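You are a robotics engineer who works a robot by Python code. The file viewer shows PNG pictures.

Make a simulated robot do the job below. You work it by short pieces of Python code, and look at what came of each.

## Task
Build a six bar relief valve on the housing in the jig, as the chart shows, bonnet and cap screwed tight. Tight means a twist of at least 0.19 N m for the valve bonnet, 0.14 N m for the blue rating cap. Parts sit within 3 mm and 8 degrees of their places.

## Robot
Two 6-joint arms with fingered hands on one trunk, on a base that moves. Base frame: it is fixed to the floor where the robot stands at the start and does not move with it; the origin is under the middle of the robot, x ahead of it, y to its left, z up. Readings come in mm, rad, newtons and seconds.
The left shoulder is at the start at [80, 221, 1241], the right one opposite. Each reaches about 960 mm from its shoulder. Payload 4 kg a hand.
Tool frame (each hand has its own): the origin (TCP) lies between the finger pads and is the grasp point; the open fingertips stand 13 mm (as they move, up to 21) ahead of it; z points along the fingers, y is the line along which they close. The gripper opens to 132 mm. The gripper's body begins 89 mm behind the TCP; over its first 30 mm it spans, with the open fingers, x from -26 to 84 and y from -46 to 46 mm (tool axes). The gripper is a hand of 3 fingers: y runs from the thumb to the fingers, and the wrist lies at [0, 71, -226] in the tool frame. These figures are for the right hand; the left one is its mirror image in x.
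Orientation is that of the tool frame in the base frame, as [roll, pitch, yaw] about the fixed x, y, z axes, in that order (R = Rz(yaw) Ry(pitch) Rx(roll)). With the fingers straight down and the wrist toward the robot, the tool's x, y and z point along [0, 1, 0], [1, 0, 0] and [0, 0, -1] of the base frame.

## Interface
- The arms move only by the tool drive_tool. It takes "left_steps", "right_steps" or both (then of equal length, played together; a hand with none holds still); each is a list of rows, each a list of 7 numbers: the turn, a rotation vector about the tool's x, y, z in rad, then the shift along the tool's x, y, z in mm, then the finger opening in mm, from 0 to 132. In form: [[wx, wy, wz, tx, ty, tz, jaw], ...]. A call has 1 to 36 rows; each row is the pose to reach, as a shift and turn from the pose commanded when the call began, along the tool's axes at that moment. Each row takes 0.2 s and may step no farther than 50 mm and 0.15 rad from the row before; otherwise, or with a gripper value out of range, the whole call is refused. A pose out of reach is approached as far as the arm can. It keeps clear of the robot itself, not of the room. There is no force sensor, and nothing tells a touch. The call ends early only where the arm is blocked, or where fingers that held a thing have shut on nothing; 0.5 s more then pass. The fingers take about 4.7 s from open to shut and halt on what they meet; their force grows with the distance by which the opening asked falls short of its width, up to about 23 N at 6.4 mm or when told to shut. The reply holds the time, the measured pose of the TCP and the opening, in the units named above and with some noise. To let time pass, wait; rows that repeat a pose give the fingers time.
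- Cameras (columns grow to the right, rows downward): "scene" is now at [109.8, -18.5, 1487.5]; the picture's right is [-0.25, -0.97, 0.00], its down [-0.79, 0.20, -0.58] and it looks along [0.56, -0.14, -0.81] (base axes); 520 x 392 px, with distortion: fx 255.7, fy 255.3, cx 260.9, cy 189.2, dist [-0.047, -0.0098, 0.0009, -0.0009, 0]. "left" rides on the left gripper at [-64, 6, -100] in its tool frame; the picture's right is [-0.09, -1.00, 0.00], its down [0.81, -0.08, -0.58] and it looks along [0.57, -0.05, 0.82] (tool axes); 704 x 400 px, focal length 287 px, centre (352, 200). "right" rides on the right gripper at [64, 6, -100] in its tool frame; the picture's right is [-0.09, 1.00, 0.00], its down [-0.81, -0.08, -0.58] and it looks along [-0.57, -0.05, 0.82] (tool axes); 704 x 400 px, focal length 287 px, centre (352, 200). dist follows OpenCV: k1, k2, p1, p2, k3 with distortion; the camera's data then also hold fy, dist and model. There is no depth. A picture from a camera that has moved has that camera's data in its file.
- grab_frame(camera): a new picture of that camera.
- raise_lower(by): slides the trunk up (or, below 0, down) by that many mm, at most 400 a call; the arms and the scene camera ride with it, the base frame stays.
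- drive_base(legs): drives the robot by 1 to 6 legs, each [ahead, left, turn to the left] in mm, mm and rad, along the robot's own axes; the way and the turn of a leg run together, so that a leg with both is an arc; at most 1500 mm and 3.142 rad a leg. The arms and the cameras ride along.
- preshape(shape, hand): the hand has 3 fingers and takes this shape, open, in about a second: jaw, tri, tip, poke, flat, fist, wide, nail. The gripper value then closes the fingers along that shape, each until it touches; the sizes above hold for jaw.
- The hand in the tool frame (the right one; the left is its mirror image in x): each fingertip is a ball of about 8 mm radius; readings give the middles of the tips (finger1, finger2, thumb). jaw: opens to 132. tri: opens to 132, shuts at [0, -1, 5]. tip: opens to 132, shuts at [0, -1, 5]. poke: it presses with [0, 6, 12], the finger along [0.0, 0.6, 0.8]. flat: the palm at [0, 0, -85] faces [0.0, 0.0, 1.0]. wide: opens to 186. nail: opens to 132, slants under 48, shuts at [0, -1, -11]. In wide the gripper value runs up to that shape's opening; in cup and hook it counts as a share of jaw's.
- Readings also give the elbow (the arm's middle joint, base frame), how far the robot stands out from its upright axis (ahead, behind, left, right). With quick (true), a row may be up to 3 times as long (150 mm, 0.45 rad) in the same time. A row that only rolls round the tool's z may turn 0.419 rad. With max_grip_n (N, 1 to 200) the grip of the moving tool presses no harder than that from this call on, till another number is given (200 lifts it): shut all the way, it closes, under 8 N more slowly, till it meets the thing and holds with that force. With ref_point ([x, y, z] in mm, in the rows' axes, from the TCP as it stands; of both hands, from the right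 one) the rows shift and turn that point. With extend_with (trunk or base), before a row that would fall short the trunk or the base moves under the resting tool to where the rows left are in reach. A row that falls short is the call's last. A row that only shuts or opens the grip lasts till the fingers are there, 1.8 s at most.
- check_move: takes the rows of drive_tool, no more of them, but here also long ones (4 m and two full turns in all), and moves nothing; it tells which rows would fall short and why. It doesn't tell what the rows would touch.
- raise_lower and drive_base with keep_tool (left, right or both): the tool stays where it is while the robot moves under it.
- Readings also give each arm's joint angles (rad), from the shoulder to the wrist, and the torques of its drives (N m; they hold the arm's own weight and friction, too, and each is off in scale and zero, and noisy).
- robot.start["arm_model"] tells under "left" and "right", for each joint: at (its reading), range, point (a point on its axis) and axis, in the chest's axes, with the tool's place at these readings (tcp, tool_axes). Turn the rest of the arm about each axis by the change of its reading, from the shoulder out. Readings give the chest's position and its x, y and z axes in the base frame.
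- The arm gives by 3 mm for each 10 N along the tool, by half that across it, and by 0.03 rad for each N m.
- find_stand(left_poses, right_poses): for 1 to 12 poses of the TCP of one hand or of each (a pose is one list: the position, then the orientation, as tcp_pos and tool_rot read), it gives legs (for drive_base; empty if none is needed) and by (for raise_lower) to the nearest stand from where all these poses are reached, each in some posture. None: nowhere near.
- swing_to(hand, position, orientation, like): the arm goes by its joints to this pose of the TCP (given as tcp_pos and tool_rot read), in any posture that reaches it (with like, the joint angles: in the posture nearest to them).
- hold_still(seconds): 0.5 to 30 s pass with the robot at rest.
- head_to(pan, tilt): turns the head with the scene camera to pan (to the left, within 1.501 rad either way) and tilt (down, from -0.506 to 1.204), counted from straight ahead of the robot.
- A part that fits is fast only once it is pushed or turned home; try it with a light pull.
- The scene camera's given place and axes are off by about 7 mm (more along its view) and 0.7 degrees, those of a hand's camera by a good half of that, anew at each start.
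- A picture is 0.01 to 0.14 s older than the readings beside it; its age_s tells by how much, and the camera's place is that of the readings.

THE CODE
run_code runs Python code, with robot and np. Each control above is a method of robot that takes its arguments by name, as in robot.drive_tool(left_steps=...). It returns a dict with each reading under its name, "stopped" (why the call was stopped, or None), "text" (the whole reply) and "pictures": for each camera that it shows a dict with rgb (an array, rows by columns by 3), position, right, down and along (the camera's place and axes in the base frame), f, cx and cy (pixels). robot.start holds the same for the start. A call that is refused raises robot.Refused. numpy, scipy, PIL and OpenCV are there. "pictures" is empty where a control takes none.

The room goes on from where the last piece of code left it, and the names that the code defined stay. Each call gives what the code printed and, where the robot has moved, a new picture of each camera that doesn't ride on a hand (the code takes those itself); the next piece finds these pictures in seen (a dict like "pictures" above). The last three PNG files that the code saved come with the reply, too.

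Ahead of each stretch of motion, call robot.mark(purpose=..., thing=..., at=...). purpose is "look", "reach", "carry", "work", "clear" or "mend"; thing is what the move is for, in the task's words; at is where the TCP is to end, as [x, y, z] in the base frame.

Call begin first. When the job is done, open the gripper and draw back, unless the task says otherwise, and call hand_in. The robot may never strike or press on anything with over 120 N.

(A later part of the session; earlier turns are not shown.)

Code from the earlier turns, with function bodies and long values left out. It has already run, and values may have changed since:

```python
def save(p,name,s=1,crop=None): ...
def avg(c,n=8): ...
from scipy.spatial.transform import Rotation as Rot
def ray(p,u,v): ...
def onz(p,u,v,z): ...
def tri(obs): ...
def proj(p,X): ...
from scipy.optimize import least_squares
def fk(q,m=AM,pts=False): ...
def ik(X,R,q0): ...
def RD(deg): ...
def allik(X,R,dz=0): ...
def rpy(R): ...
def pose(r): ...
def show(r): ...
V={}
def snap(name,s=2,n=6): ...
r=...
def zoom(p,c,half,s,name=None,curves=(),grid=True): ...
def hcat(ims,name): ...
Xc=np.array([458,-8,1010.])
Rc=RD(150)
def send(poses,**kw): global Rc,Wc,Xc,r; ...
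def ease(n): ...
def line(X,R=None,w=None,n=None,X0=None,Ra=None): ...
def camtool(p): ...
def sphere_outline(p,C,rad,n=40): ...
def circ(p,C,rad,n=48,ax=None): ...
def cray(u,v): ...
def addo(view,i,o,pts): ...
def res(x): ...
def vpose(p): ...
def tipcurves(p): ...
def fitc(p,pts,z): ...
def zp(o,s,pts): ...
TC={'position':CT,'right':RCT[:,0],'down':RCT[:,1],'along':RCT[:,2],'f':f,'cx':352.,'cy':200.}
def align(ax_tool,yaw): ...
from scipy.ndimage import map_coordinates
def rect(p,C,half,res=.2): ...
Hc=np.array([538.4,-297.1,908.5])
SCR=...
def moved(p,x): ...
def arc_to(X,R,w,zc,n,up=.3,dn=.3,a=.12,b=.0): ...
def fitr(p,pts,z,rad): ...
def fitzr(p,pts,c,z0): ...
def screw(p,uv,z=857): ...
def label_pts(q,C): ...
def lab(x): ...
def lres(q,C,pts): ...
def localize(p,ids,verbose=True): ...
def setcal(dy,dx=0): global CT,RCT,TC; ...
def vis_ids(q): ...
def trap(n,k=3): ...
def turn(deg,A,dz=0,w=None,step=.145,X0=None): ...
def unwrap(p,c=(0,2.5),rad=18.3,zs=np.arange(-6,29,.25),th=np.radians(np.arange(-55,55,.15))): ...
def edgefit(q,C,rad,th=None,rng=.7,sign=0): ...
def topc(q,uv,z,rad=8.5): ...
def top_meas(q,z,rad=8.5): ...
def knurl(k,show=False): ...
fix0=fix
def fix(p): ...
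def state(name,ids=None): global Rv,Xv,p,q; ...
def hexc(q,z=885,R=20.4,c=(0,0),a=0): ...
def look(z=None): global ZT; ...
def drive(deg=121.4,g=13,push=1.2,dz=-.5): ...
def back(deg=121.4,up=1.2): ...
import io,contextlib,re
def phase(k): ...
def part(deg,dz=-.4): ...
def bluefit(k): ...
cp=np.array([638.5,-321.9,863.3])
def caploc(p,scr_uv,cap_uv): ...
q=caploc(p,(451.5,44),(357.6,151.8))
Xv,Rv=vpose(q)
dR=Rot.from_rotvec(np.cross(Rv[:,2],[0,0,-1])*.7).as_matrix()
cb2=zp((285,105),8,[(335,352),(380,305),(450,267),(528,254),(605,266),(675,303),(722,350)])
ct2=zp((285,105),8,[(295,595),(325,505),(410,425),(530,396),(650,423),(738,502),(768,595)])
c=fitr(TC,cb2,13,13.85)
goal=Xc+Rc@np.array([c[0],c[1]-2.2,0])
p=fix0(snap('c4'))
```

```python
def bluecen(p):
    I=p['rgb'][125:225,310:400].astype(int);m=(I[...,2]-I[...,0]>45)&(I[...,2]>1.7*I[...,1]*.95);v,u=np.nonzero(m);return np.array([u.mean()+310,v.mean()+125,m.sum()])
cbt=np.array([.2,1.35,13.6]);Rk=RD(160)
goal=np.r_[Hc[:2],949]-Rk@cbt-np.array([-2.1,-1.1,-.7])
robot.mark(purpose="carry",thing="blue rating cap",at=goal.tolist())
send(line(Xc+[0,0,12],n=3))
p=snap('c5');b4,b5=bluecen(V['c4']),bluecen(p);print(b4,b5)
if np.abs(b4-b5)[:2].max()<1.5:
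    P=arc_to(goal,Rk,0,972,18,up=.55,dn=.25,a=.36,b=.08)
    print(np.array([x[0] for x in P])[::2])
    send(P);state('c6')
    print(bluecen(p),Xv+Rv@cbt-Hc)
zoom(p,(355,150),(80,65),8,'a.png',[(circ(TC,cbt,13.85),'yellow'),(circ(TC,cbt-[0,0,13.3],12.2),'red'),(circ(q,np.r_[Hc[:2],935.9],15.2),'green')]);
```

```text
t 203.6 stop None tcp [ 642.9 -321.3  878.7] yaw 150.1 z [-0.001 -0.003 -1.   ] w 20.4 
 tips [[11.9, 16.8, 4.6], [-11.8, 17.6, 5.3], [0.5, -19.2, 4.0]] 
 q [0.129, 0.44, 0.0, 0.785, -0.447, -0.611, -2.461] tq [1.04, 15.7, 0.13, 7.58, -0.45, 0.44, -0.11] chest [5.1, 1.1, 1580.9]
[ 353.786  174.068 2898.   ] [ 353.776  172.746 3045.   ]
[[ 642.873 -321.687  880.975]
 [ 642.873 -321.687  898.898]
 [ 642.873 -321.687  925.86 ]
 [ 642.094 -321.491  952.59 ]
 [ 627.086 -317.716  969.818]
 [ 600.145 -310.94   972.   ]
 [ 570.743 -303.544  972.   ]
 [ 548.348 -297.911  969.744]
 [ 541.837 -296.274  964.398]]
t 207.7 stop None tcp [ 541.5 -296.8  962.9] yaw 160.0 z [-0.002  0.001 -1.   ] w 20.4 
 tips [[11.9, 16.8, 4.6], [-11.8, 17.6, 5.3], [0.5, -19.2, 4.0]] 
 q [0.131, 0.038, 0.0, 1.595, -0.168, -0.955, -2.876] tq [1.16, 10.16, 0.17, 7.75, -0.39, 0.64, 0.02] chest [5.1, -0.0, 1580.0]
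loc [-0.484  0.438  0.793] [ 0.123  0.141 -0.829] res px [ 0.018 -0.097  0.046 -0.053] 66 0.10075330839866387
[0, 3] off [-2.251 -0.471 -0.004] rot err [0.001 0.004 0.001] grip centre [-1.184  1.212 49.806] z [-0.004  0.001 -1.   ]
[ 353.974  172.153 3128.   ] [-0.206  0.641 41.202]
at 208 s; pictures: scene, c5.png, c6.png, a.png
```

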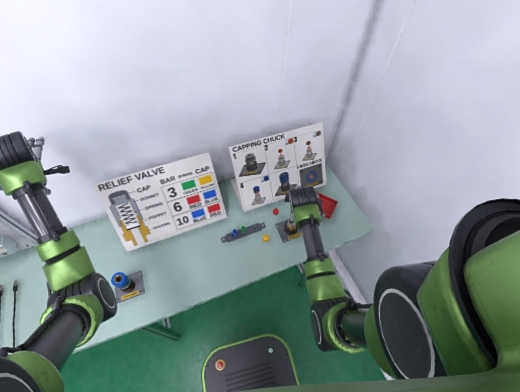

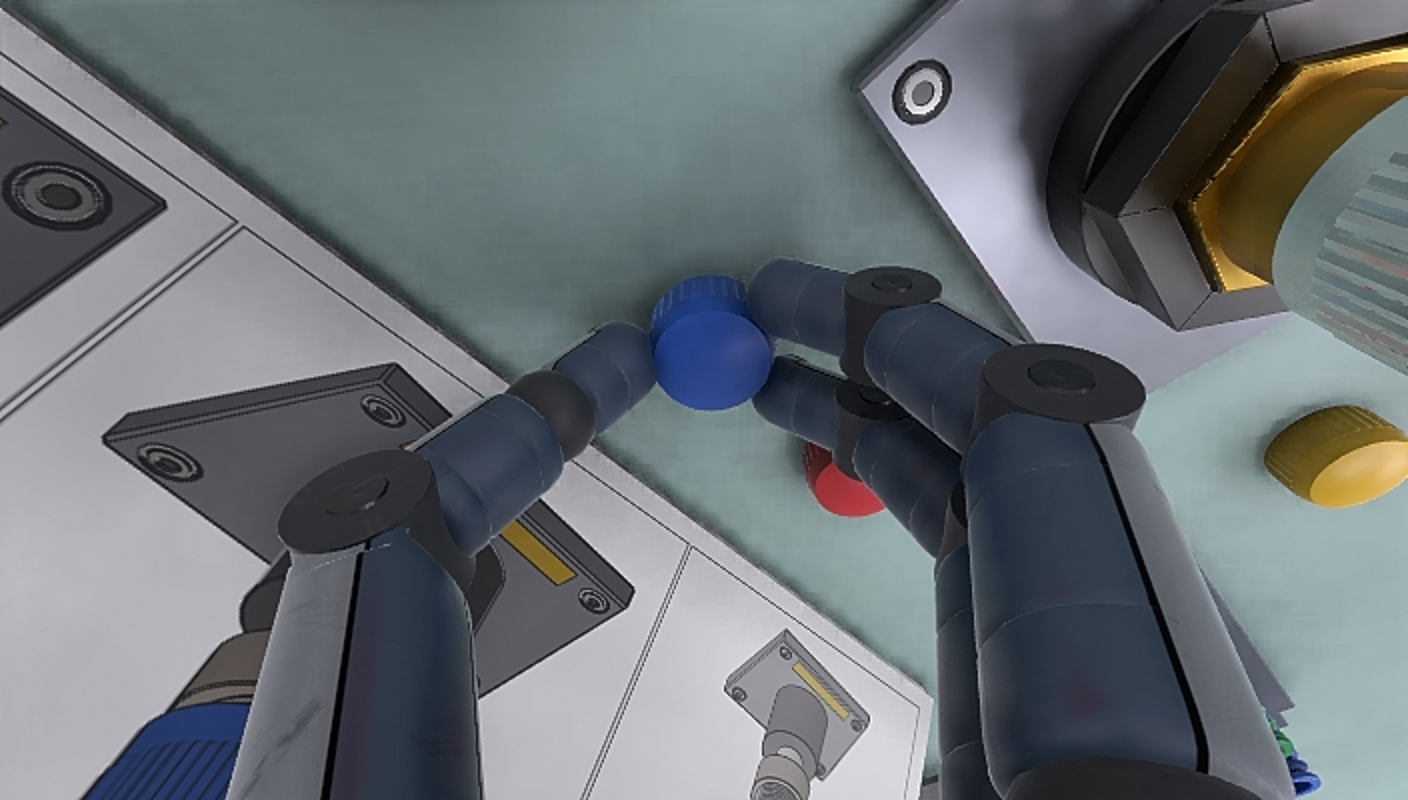

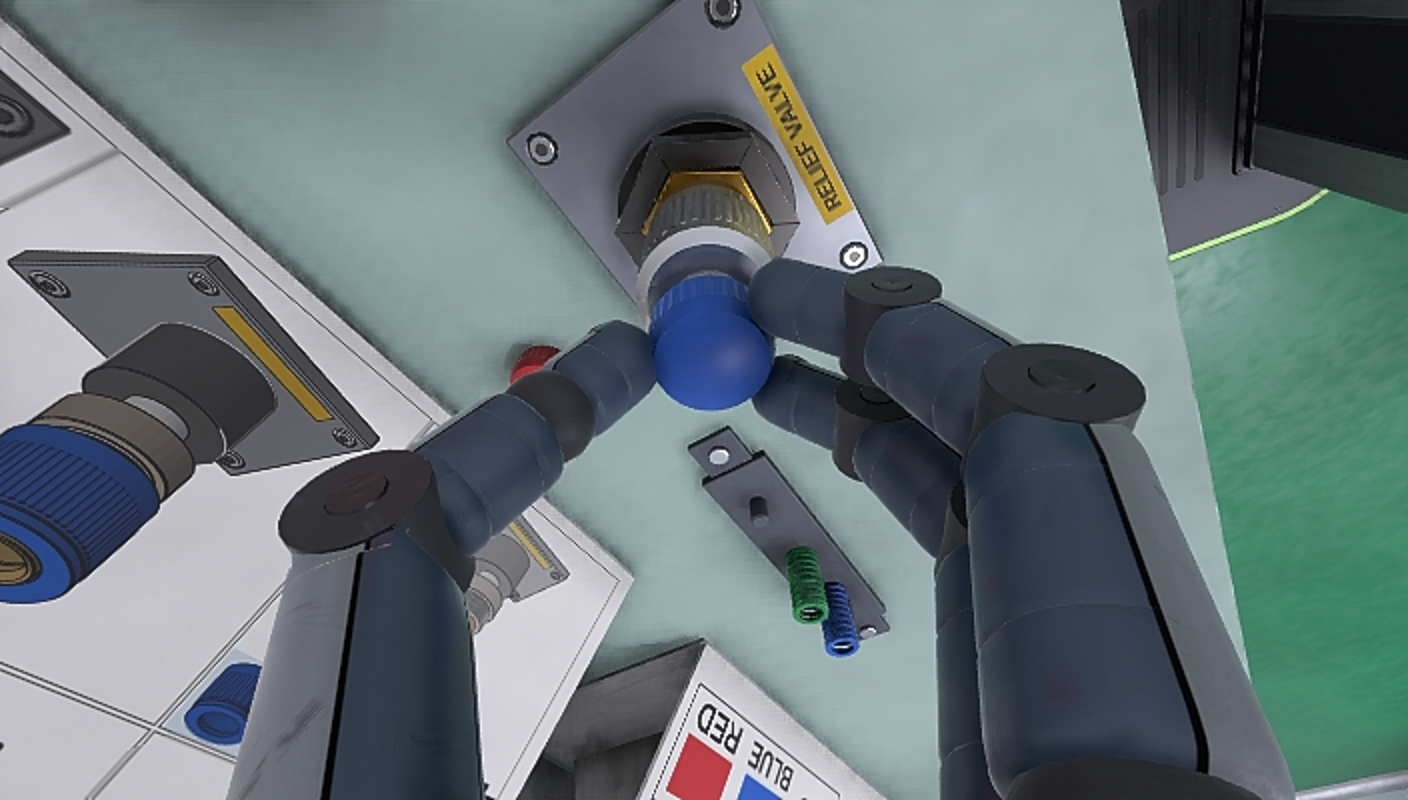

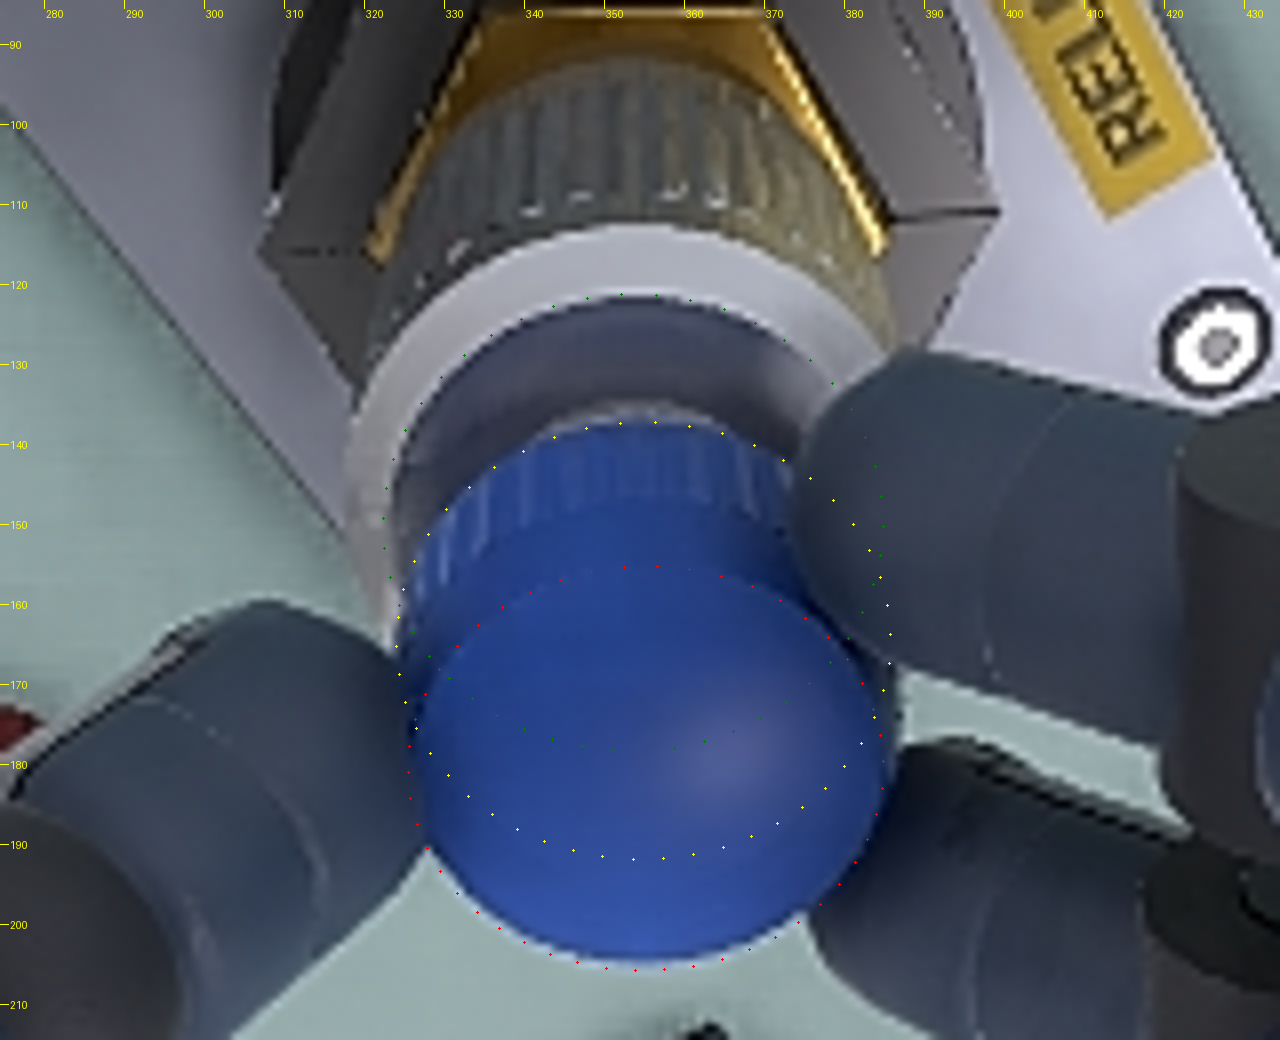

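```python
cbt=np.array([.3,1.45,13.6])
goal=Xc+[0,-.45,-9.0]
robot.mark(purpose="carry",thing="blue rating cap",at=goal.tolist())
z0=Xc[2];send([(np.r_[goal[:2],z0+(goal[2]-z0)*s],Rc,0) for s in ease(6)])
state('c7');print(Xv+Rv@cbt-Hc)
def capzoom():zoom(p,(355,150),(80,65),8,'a.png',[(circ(TC,cbt,13.85),'yellow'),(circ(TC,cbt-[0,0,13.3],12.1),'red'),(circ(q,np.r_[Hc[:2],935.9],15.2),'green')])
capzoom()
```

```text
t 209.0 stop None tcp [ 541.2 -295.9  957.1] yaw 160.0 z [-0.002  0.001 -1.   ] w 20.9 
 tips [[11.9, 16.8, 4.6], [-11.7, 15.7, 4.9], [0.5, -19.2, 4.0]] 
 q [0.133, 0.042, 0.0, 1.569, -0.169, -0.932, -2.873] tq [0.51, 8.33, 0.27, 7.15, -0.11, 0.76, 0.1] chest [3.0, 0.1, 1579.4]
loc [-0.116 -0.186  2.363] [ 0.122  0.164 -0.29 ] res px [-0.053 -0.01   0.046 -0.072] 66 0.10095807588555376
[0, 3] off [-1.916 -1.081  1.566] rot err [0.002 0.005 0.001] grip centre [-0.852  0.159 42.378] z [-0.004  0.002 -1.   ]
[-0.006 -0.464 33.773]
at 209 s; pictures: scene, c7.png, a.png
```

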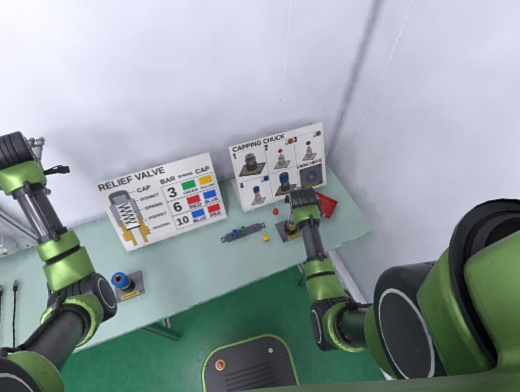

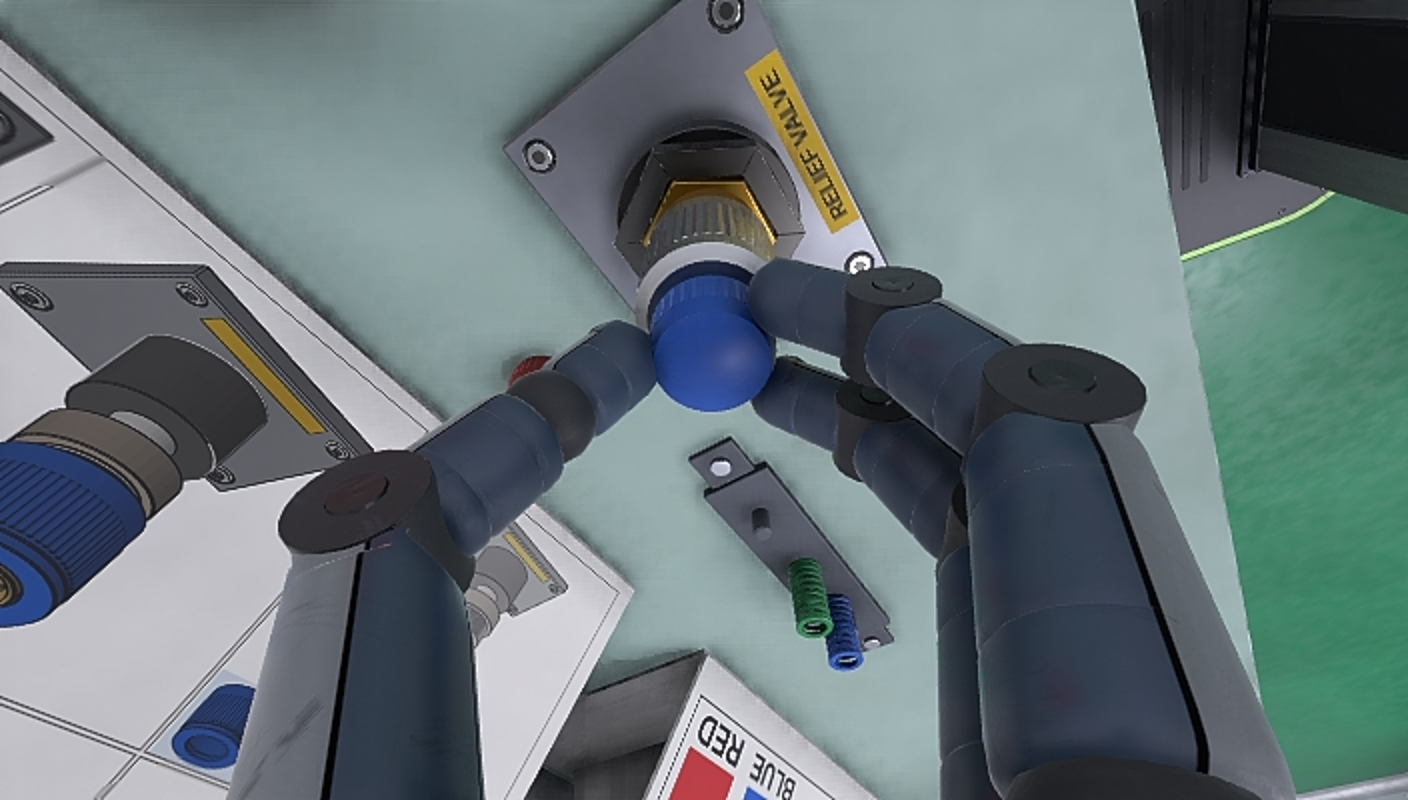

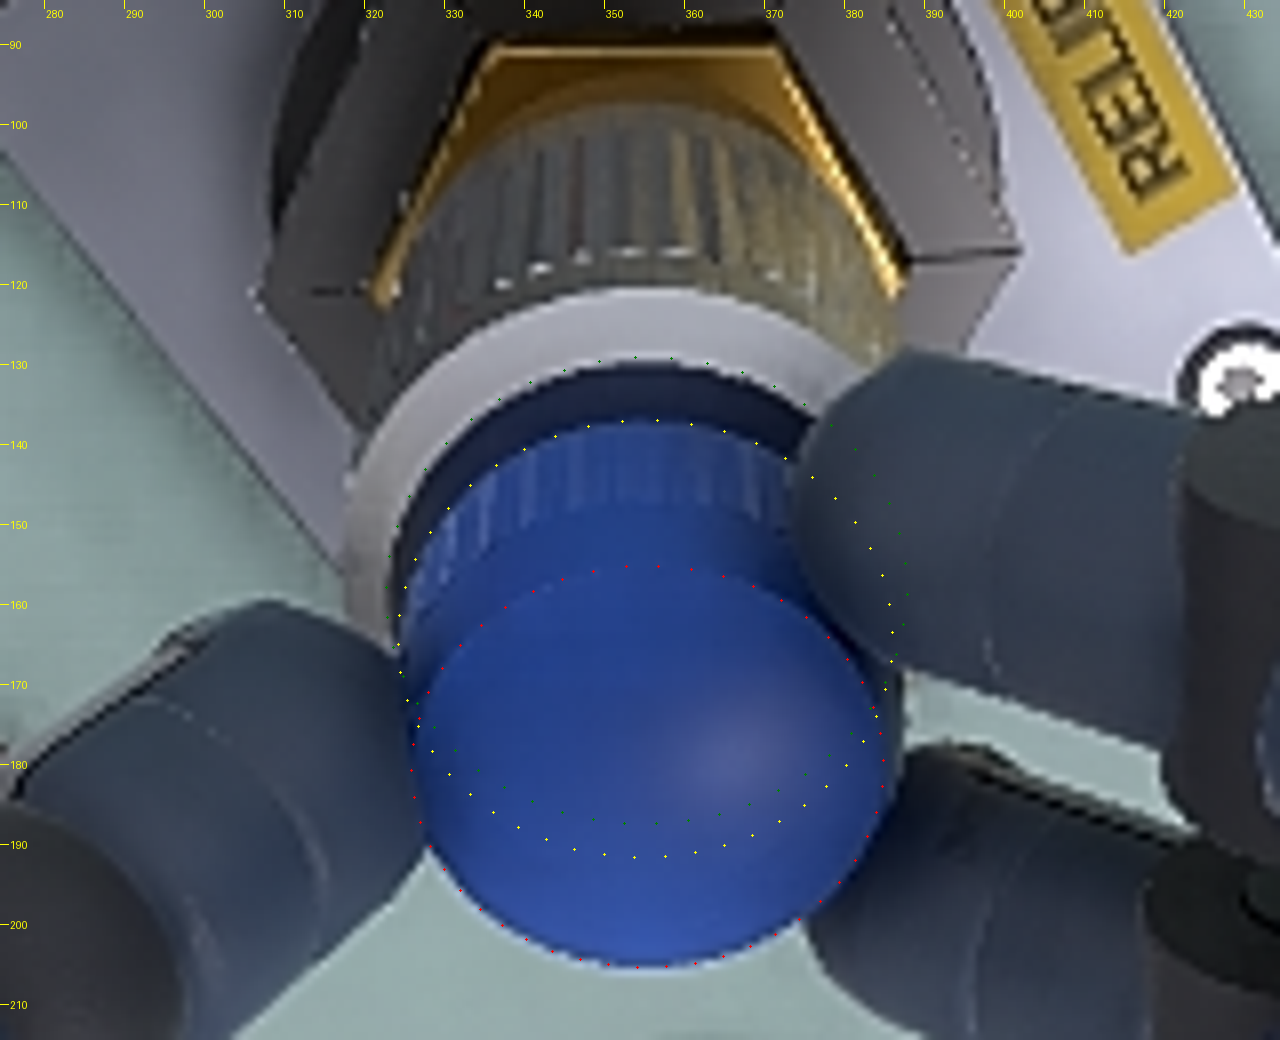

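```python
CH=np.array(r['chest position'])
for tl in (0,.045):
    print(tl,[(d,round(float(ik(np.array([540,-297,955.]),align([0,-tl,1],d),[.05,.38,0,1.1,-.5,-1.9,-.9])[0][5]),3)) for d in (60,55,50,45,40)])
X0=Xc+[-.2,.6,0];AX=X0+Rc@[0.1,1.6,5];print(AX-Hc)
robot.mark(purpose="work",thing="blue rating cap",at=X0.tolist())
send(turn(-105,AX,0,X0=X0),max_grip_n=7)
state('c8');print(Xv+Rv@cbt-Hc,r["right joints allow a turn about the tool's z of"]);capzoom()
```

```text
0 [(60, -1.837), (55, -1.877), (50, -1.915), (45, -1.95), (40, -1.983)]
0.045 [(60, -1.822), (55, -1.861), (50, -1.898), (45, -1.933), (40, -1.966)]
[ 1.699  1.429 40.8  ]
t 212.5 stop None tcp [ 540.4 -296.9  955. ] yaw 55.2 z [-0.003 -0.    -1.   ] w 20.0 
 tips [[11.5, 16.3, 5.1], [-11.7, 15.7, 4.9], [-0.2, -19.3, 2.8]] 
 q [0.037, 0.333, 0.0, 1.187, -0.604, -1.881, -1.082] tq [1.58, 11.78, 0.31, 5.57, -0.42, -0.39, -0.1] chest [4.8, 1.3, 1581.0]
loc [0.009 0.691 1.459] [ 0.127 -0.082  0.77 ] res px [ 0.113  0.016 -0.005  0.003  0.082  0.012] 66 0.07209760500358145
[0, 1, 2] off [-1.752 -0.16   0.658] rot err [0.    0.003 0.003] grip centre [ 0.527  1.955 41.455] z [-0.003  0.    -1.   ]
[-0.342  1.267 32.856] [0.349, -1.92]
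at 212 s; pictures: scene, c8.png, a.png
```

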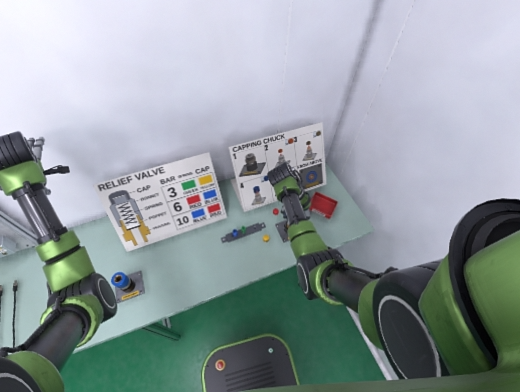

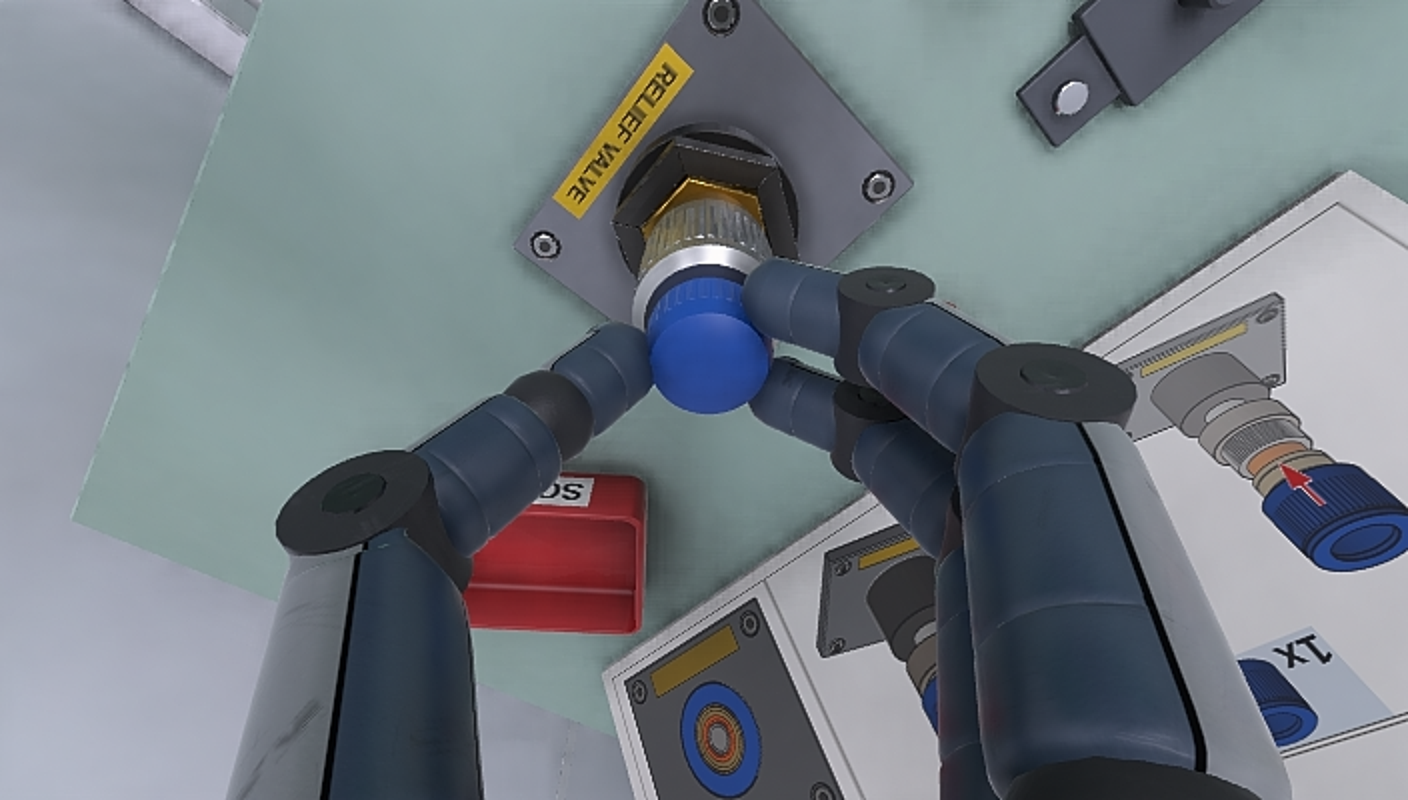

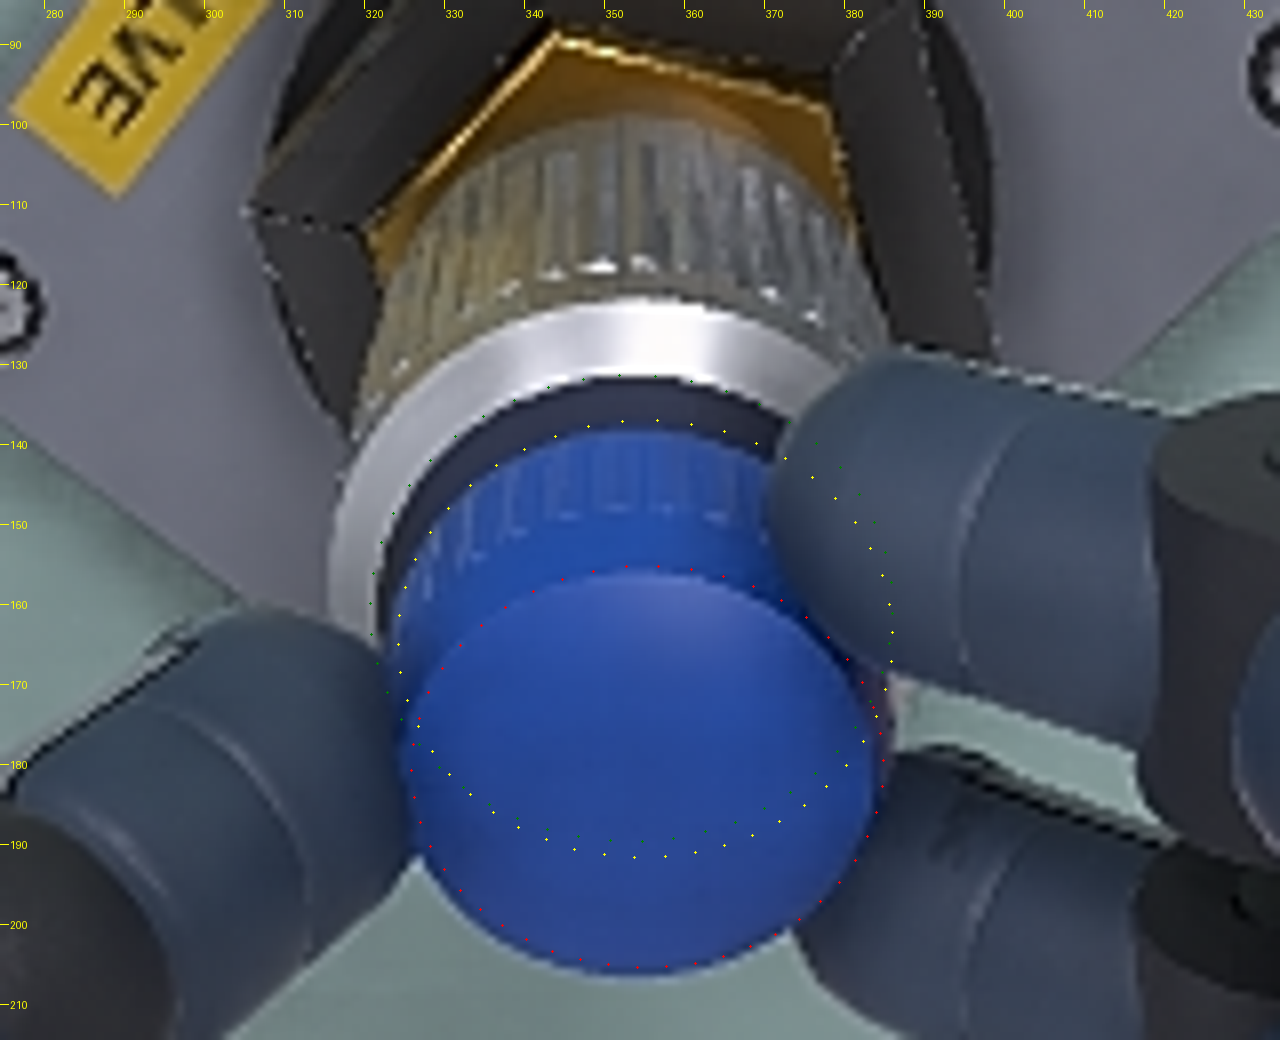

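```python
def gap(p):
    I=p['rgb'].astype(float);pr=I[120:150,352:358].mean(1);v=np.arange(120,150)
    d=pr[1:,0]-pr[:-1,0];k=d[:20].argmin();w=np.minimum(d[k-1:k+2],0);v1=(w*(v[k-1:k+2]+.5)).sum()/w.sum()
    b=pr[:,2]-pr[:,0];d=b[1:]-b[:-1];k2=k+1+d[k+1:24].argmax();w=np.maximum(d[k2-1:k2+2],0);v2=(w*(v[k2-1:k2+2]+.5)).sum()/w.sum()
    return round(float(v1),2),round(float(v2),2),round(float(v2-v1),2)
def capphase(p):
    v1,v2,_=gap(p);zb=13.6-(v2-137)/.87
    th=np.radians(np.arange(-55,28,.25));zs=np.arange(zb-7,zb-1.5,.5);T,Z=np.meshgrid(th,zs)
    uv=proj(TC,np.c_[.3+13.8*np.cos(T).ravel(),1.3+13.8*np.sin(T).ravel(),Z.ravel()])
    I=map_coordinates(p['rgb'].astype(float).sum(2),[uv[:,1],uv[:,0]],order=3).reshape(T.shape);s=I.mean(0);s=s-np.polyval(np.polyfit(th,s,4),th)
    Ns=np.arange(26,40,.5);A=[abs((s*np.exp(-1j*n*th)).sum()) for n in Ns]
    return float(Ns[np.argmax(A)]),round(float(np.angle((s*np.exp(-1j*32*th)).sum())/2/np.pi%1),2),round(max(A)/len(s),1)
for k in ('c7','c8'):print(k,gap(V[k]),capphase(V[k]))
M=[9]
def clook():
    k='c%d'%M[0];M[0]+=1
    with contextlib.redirect_stdout(io.StringIO()):state(k)
    e=Rot.from_matrix(Rv@Rc.T).as_rotvec();ph=capphase(p)
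    print(k,'yaw %.0f'%np.degrees(np.arctan2(Rc[1,1],Rc[0,1])),'z %.2f'%Xv[2],'off',(Xv-Xc).round(1),'ez %.4f'%e[2],'gap',gap(p),'ph',ph,'w',r['right_gripper_width'],'tq',r['right_joint torques'],r['stopped'])
    return ph[1],e[2],gap(p)[2]
def qs(*a,**k):
    b=io.StringIO()
    with contextlib.redirect_stdout(b):send(*a,**k)
    if r['stopped']:print(b.getvalue());raise RuntimeError('stopped')
def cback(deg,up):
    qs([(Xc,Rc,33)]);qs(turn(deg,AX,up,33,step=.25),quick=True)
cback(105,.8);clook()
qs([(Xc,Rc,0)],max_grip_n=8);clook()
qs(turn(-113,AX,-.8,step=.2),quick=True);clook();capzoom()
```

```text
c7 (129.81, 137.35, 7.54) (31.0, 0.73, np.float64(8.0))
c8 (131.5, 138.39, 6.89) (31.0, 0.24, np.float64(7.4))
c9 yaw 160 z 954.67 off [-1.6 -1.4 -0.4] ez -0.0007 gap (130.13, 136.64, 6.52) ph (36.5, 0.42, np.float64(7.2)) w 33.2 tq [1.45, 8.76, 0.6, 8.24, -0.38, 0.54, -0.07] None
c10 yaw 160 z 954.59 off [-1.4 -1.3 -0.5] ez -0.0014 gap (130.34, 137.36, 7.02) ph (36.5, 0.36, np.float64(8.2)) w 19.0 tq [0.94, 9.4, 0.02, 8.15, -0.15, 0.58, 0.05] None
c11 yaw 47 z 953.90 off [-2.7 -0.2 -0.4] ez 0.0006 gap (132.5, 138.65, 6.15) ph (32.5, 0.78, np.float64(6.9)) w 18.2 tq [1.67, 11.67, -0.28, 6.55, -0.32, -0.51, -0.12] None
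at 220 s; pictures: scene, c10.png, c11.png, a.png
```

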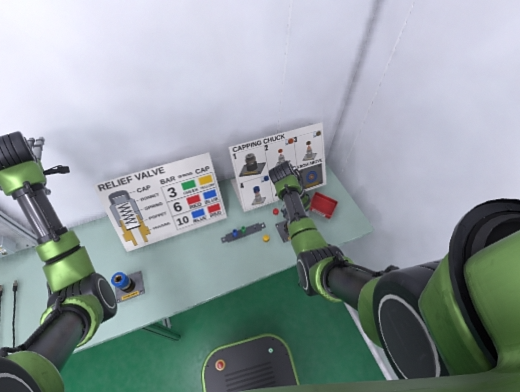

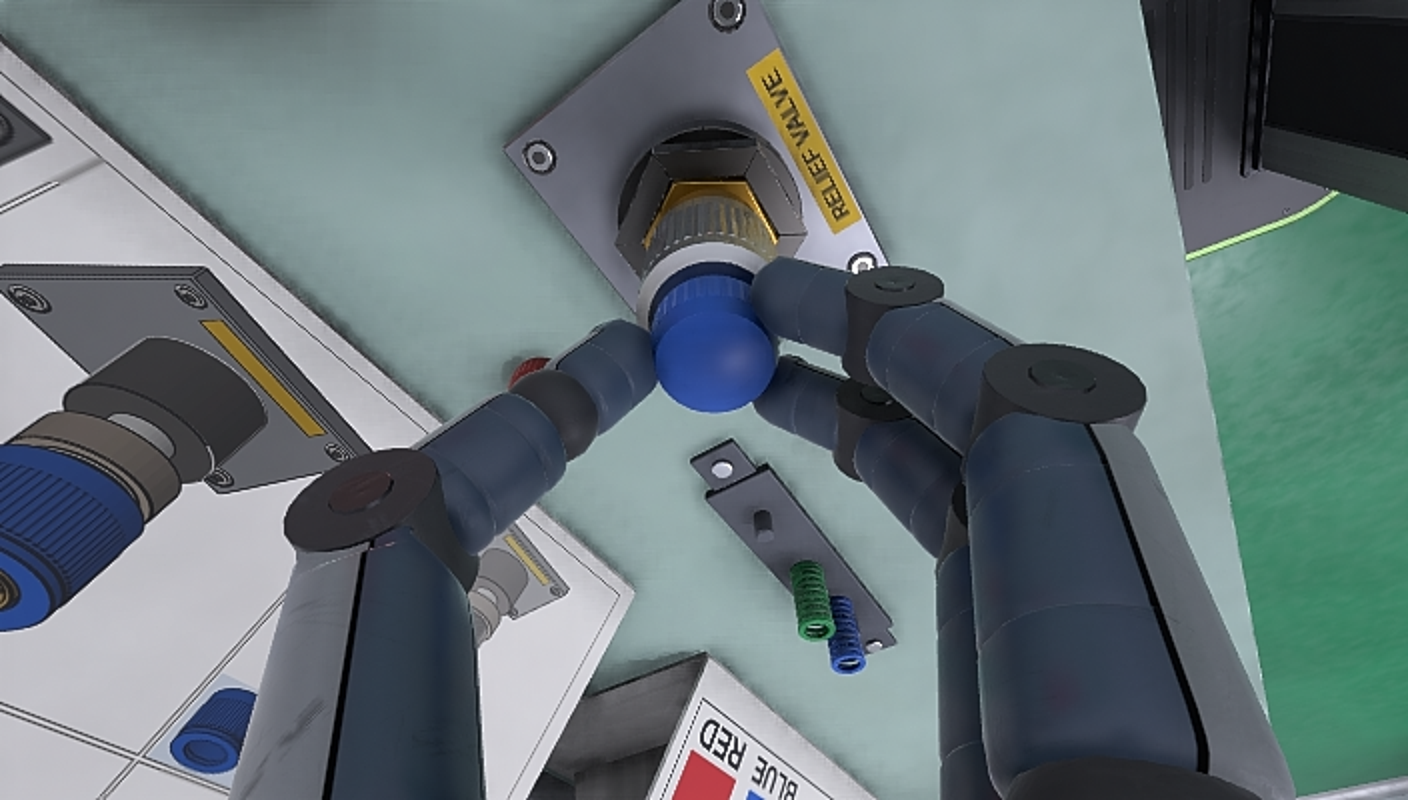

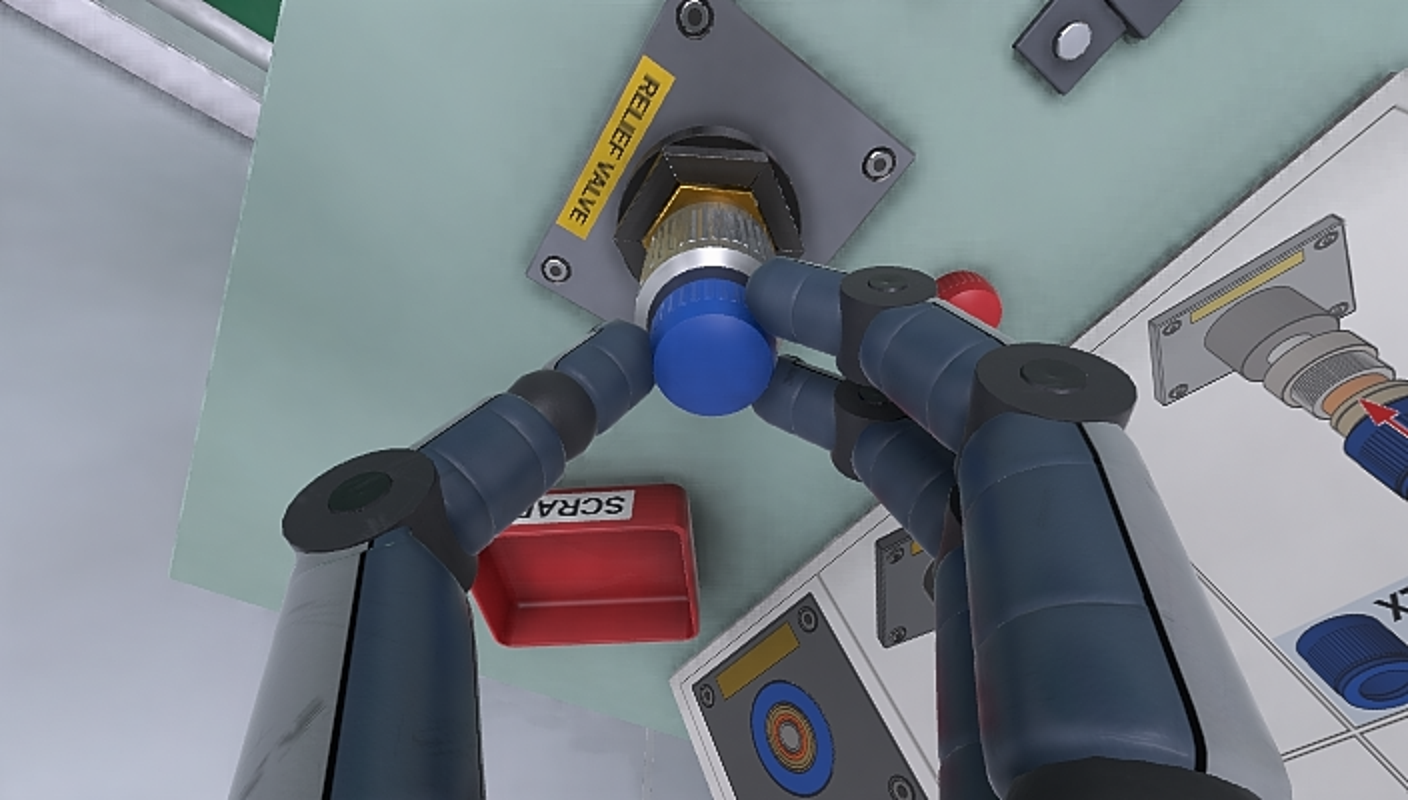

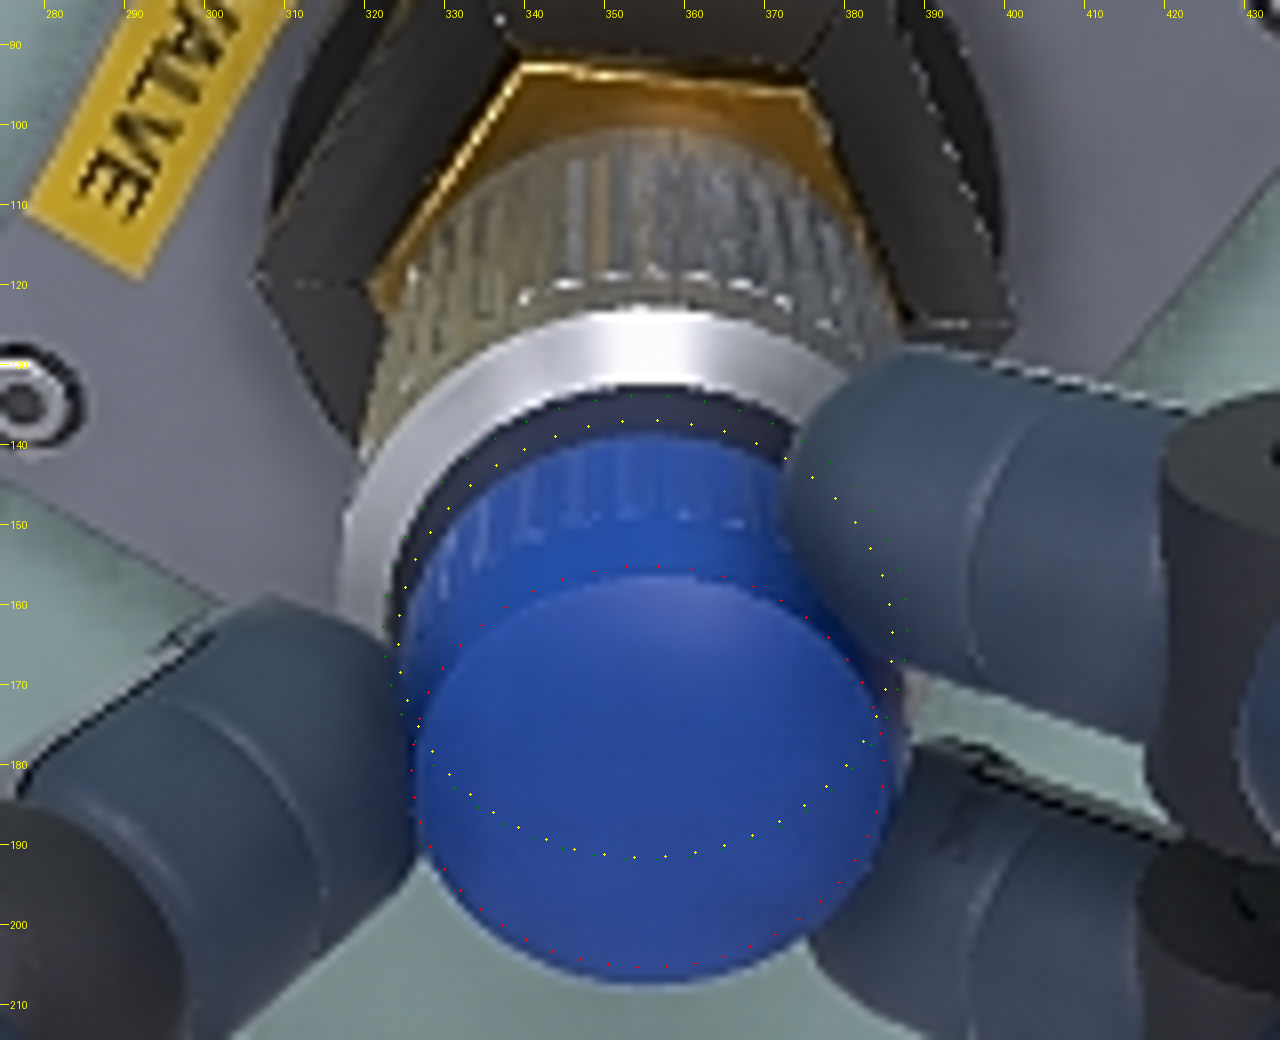

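```python
robot.mark(purpose="work",thing="blue rating cap",at=Xc.tolist())
for i in range(5):
    cback(113,.3);qs([(Xc,Rc,0)],max_grip_n=8);clook()
    qs(turn(-113,AX,-.8,step=.2),quick=True);ph,ez,g=clook()
    if ez>.005 or g<3.7:break
capzoom()
```

```text
c12 yaw 160 z 953.53 off [-2.2 -1.7 -1.1] ez -0.0000 gap (132.39, 138.62, 6.23) ph (30.5, 0.87, np.float64(7.3)) w 18.0 tq [1.16, 8.37, 0.14, 8.46, -0.41, 0.49, -0.06] None
c13 yaw 47 z 953.36 off [-3.   0.2 -0.4] ez 0.0023 gap (132.82, 138.58, 5.76) ph (32.5, 0.04, np.float64(6.7)) w 17.4 tq [1.82, 14.44, 0.21, 7.14, -0.57, -0.37, -0.06] None
c14 yaw 160 z 953.73 off [-1.9 -1.3 -0.4] ez -0.0029 gap (130.5, 136.46, 5.96) ph (30.0, 0.17, np.float64(8.5)) w 18.4 tq [1.49, 8.38, 0.05, 8.6, -0.5, 0.51, -0.05] None
c15 yaw 47 z 953.15 off [-2.6 -0.4 -0.1] ez 0.0020 gap (131.5, 137.36, 5.86) ph (32.0, 0.15, np.float64(7.8)) w 18.4 tq [1.36, 12.52, -0.32, 6.33, -0.24, -0.56, -0.18] None
c16 yaw 160 z 952.99 off [-2.3 -0.9 -0.6] ez 0.0016 gap (130.41, 135.67, 5.26) ph (30.0, 0.27, np.float64(7.9)) w 18.0 tq [1.42, 8.36, -0.03, 8.2, -0.3, 0.45, -0.01] None
c17 yaw 47 z 952.22 off [-2.7  0.1 -0.6] ez 0.0011 gap (132.06, 137.33, 5.28) ph (32.0, 0.16, np.float64(7.9)) w 18.5 tq [1.93, 11.68, 0.22, 5.26, -0.35, -0.81, -0.17] None
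c18 yaw 160 z 952.69 off [-2.  -1.4 -0.4] ez -0.0048 gap (132.18, 137.46, 5.28) ph (31.0, 0.21, np.float64(7.8)) w 20.3 tq [1.41, 8.98, -0.13, 8.7, -0.43, 0.61, 0.02] None
c19 yaw 47 z 951.74 off [-2.5 -0.2 -0.6] ez 0.0019 gap (133.71, 138.47, 4.76) ph (31.5, 0.66, np.float64(8.7)) w 19.5 tq [0.53, 11.37, 0.25, 6.49, -0.22, -0.65, -0.23] None
c20 yaw 160 z 951.39 off [-1.9 -0.8 -1.2] ez -0.0055 gap (131.83, 136.56, 4.73) ph (29.5, 0.69, np.float64(8.9)) w 20.7 tq [1.61, 9.28, 0.15, 8.71, -0.34, 0.54, -0.01] None
c21 yaw 47 z 951.05 off [-2.5 -0.2 -0.8] ez -0.0015 gap (133.45, 137.47, 4.02) ph (31.5, 0.89, np.float64(7.8)) w 19.9 tq [1.4, 13.55, 0.36, 5.86, -0.42, -0.45, -0.13] None
at 261 s; pictures: scene, c20.png, c21.png, a.png
```

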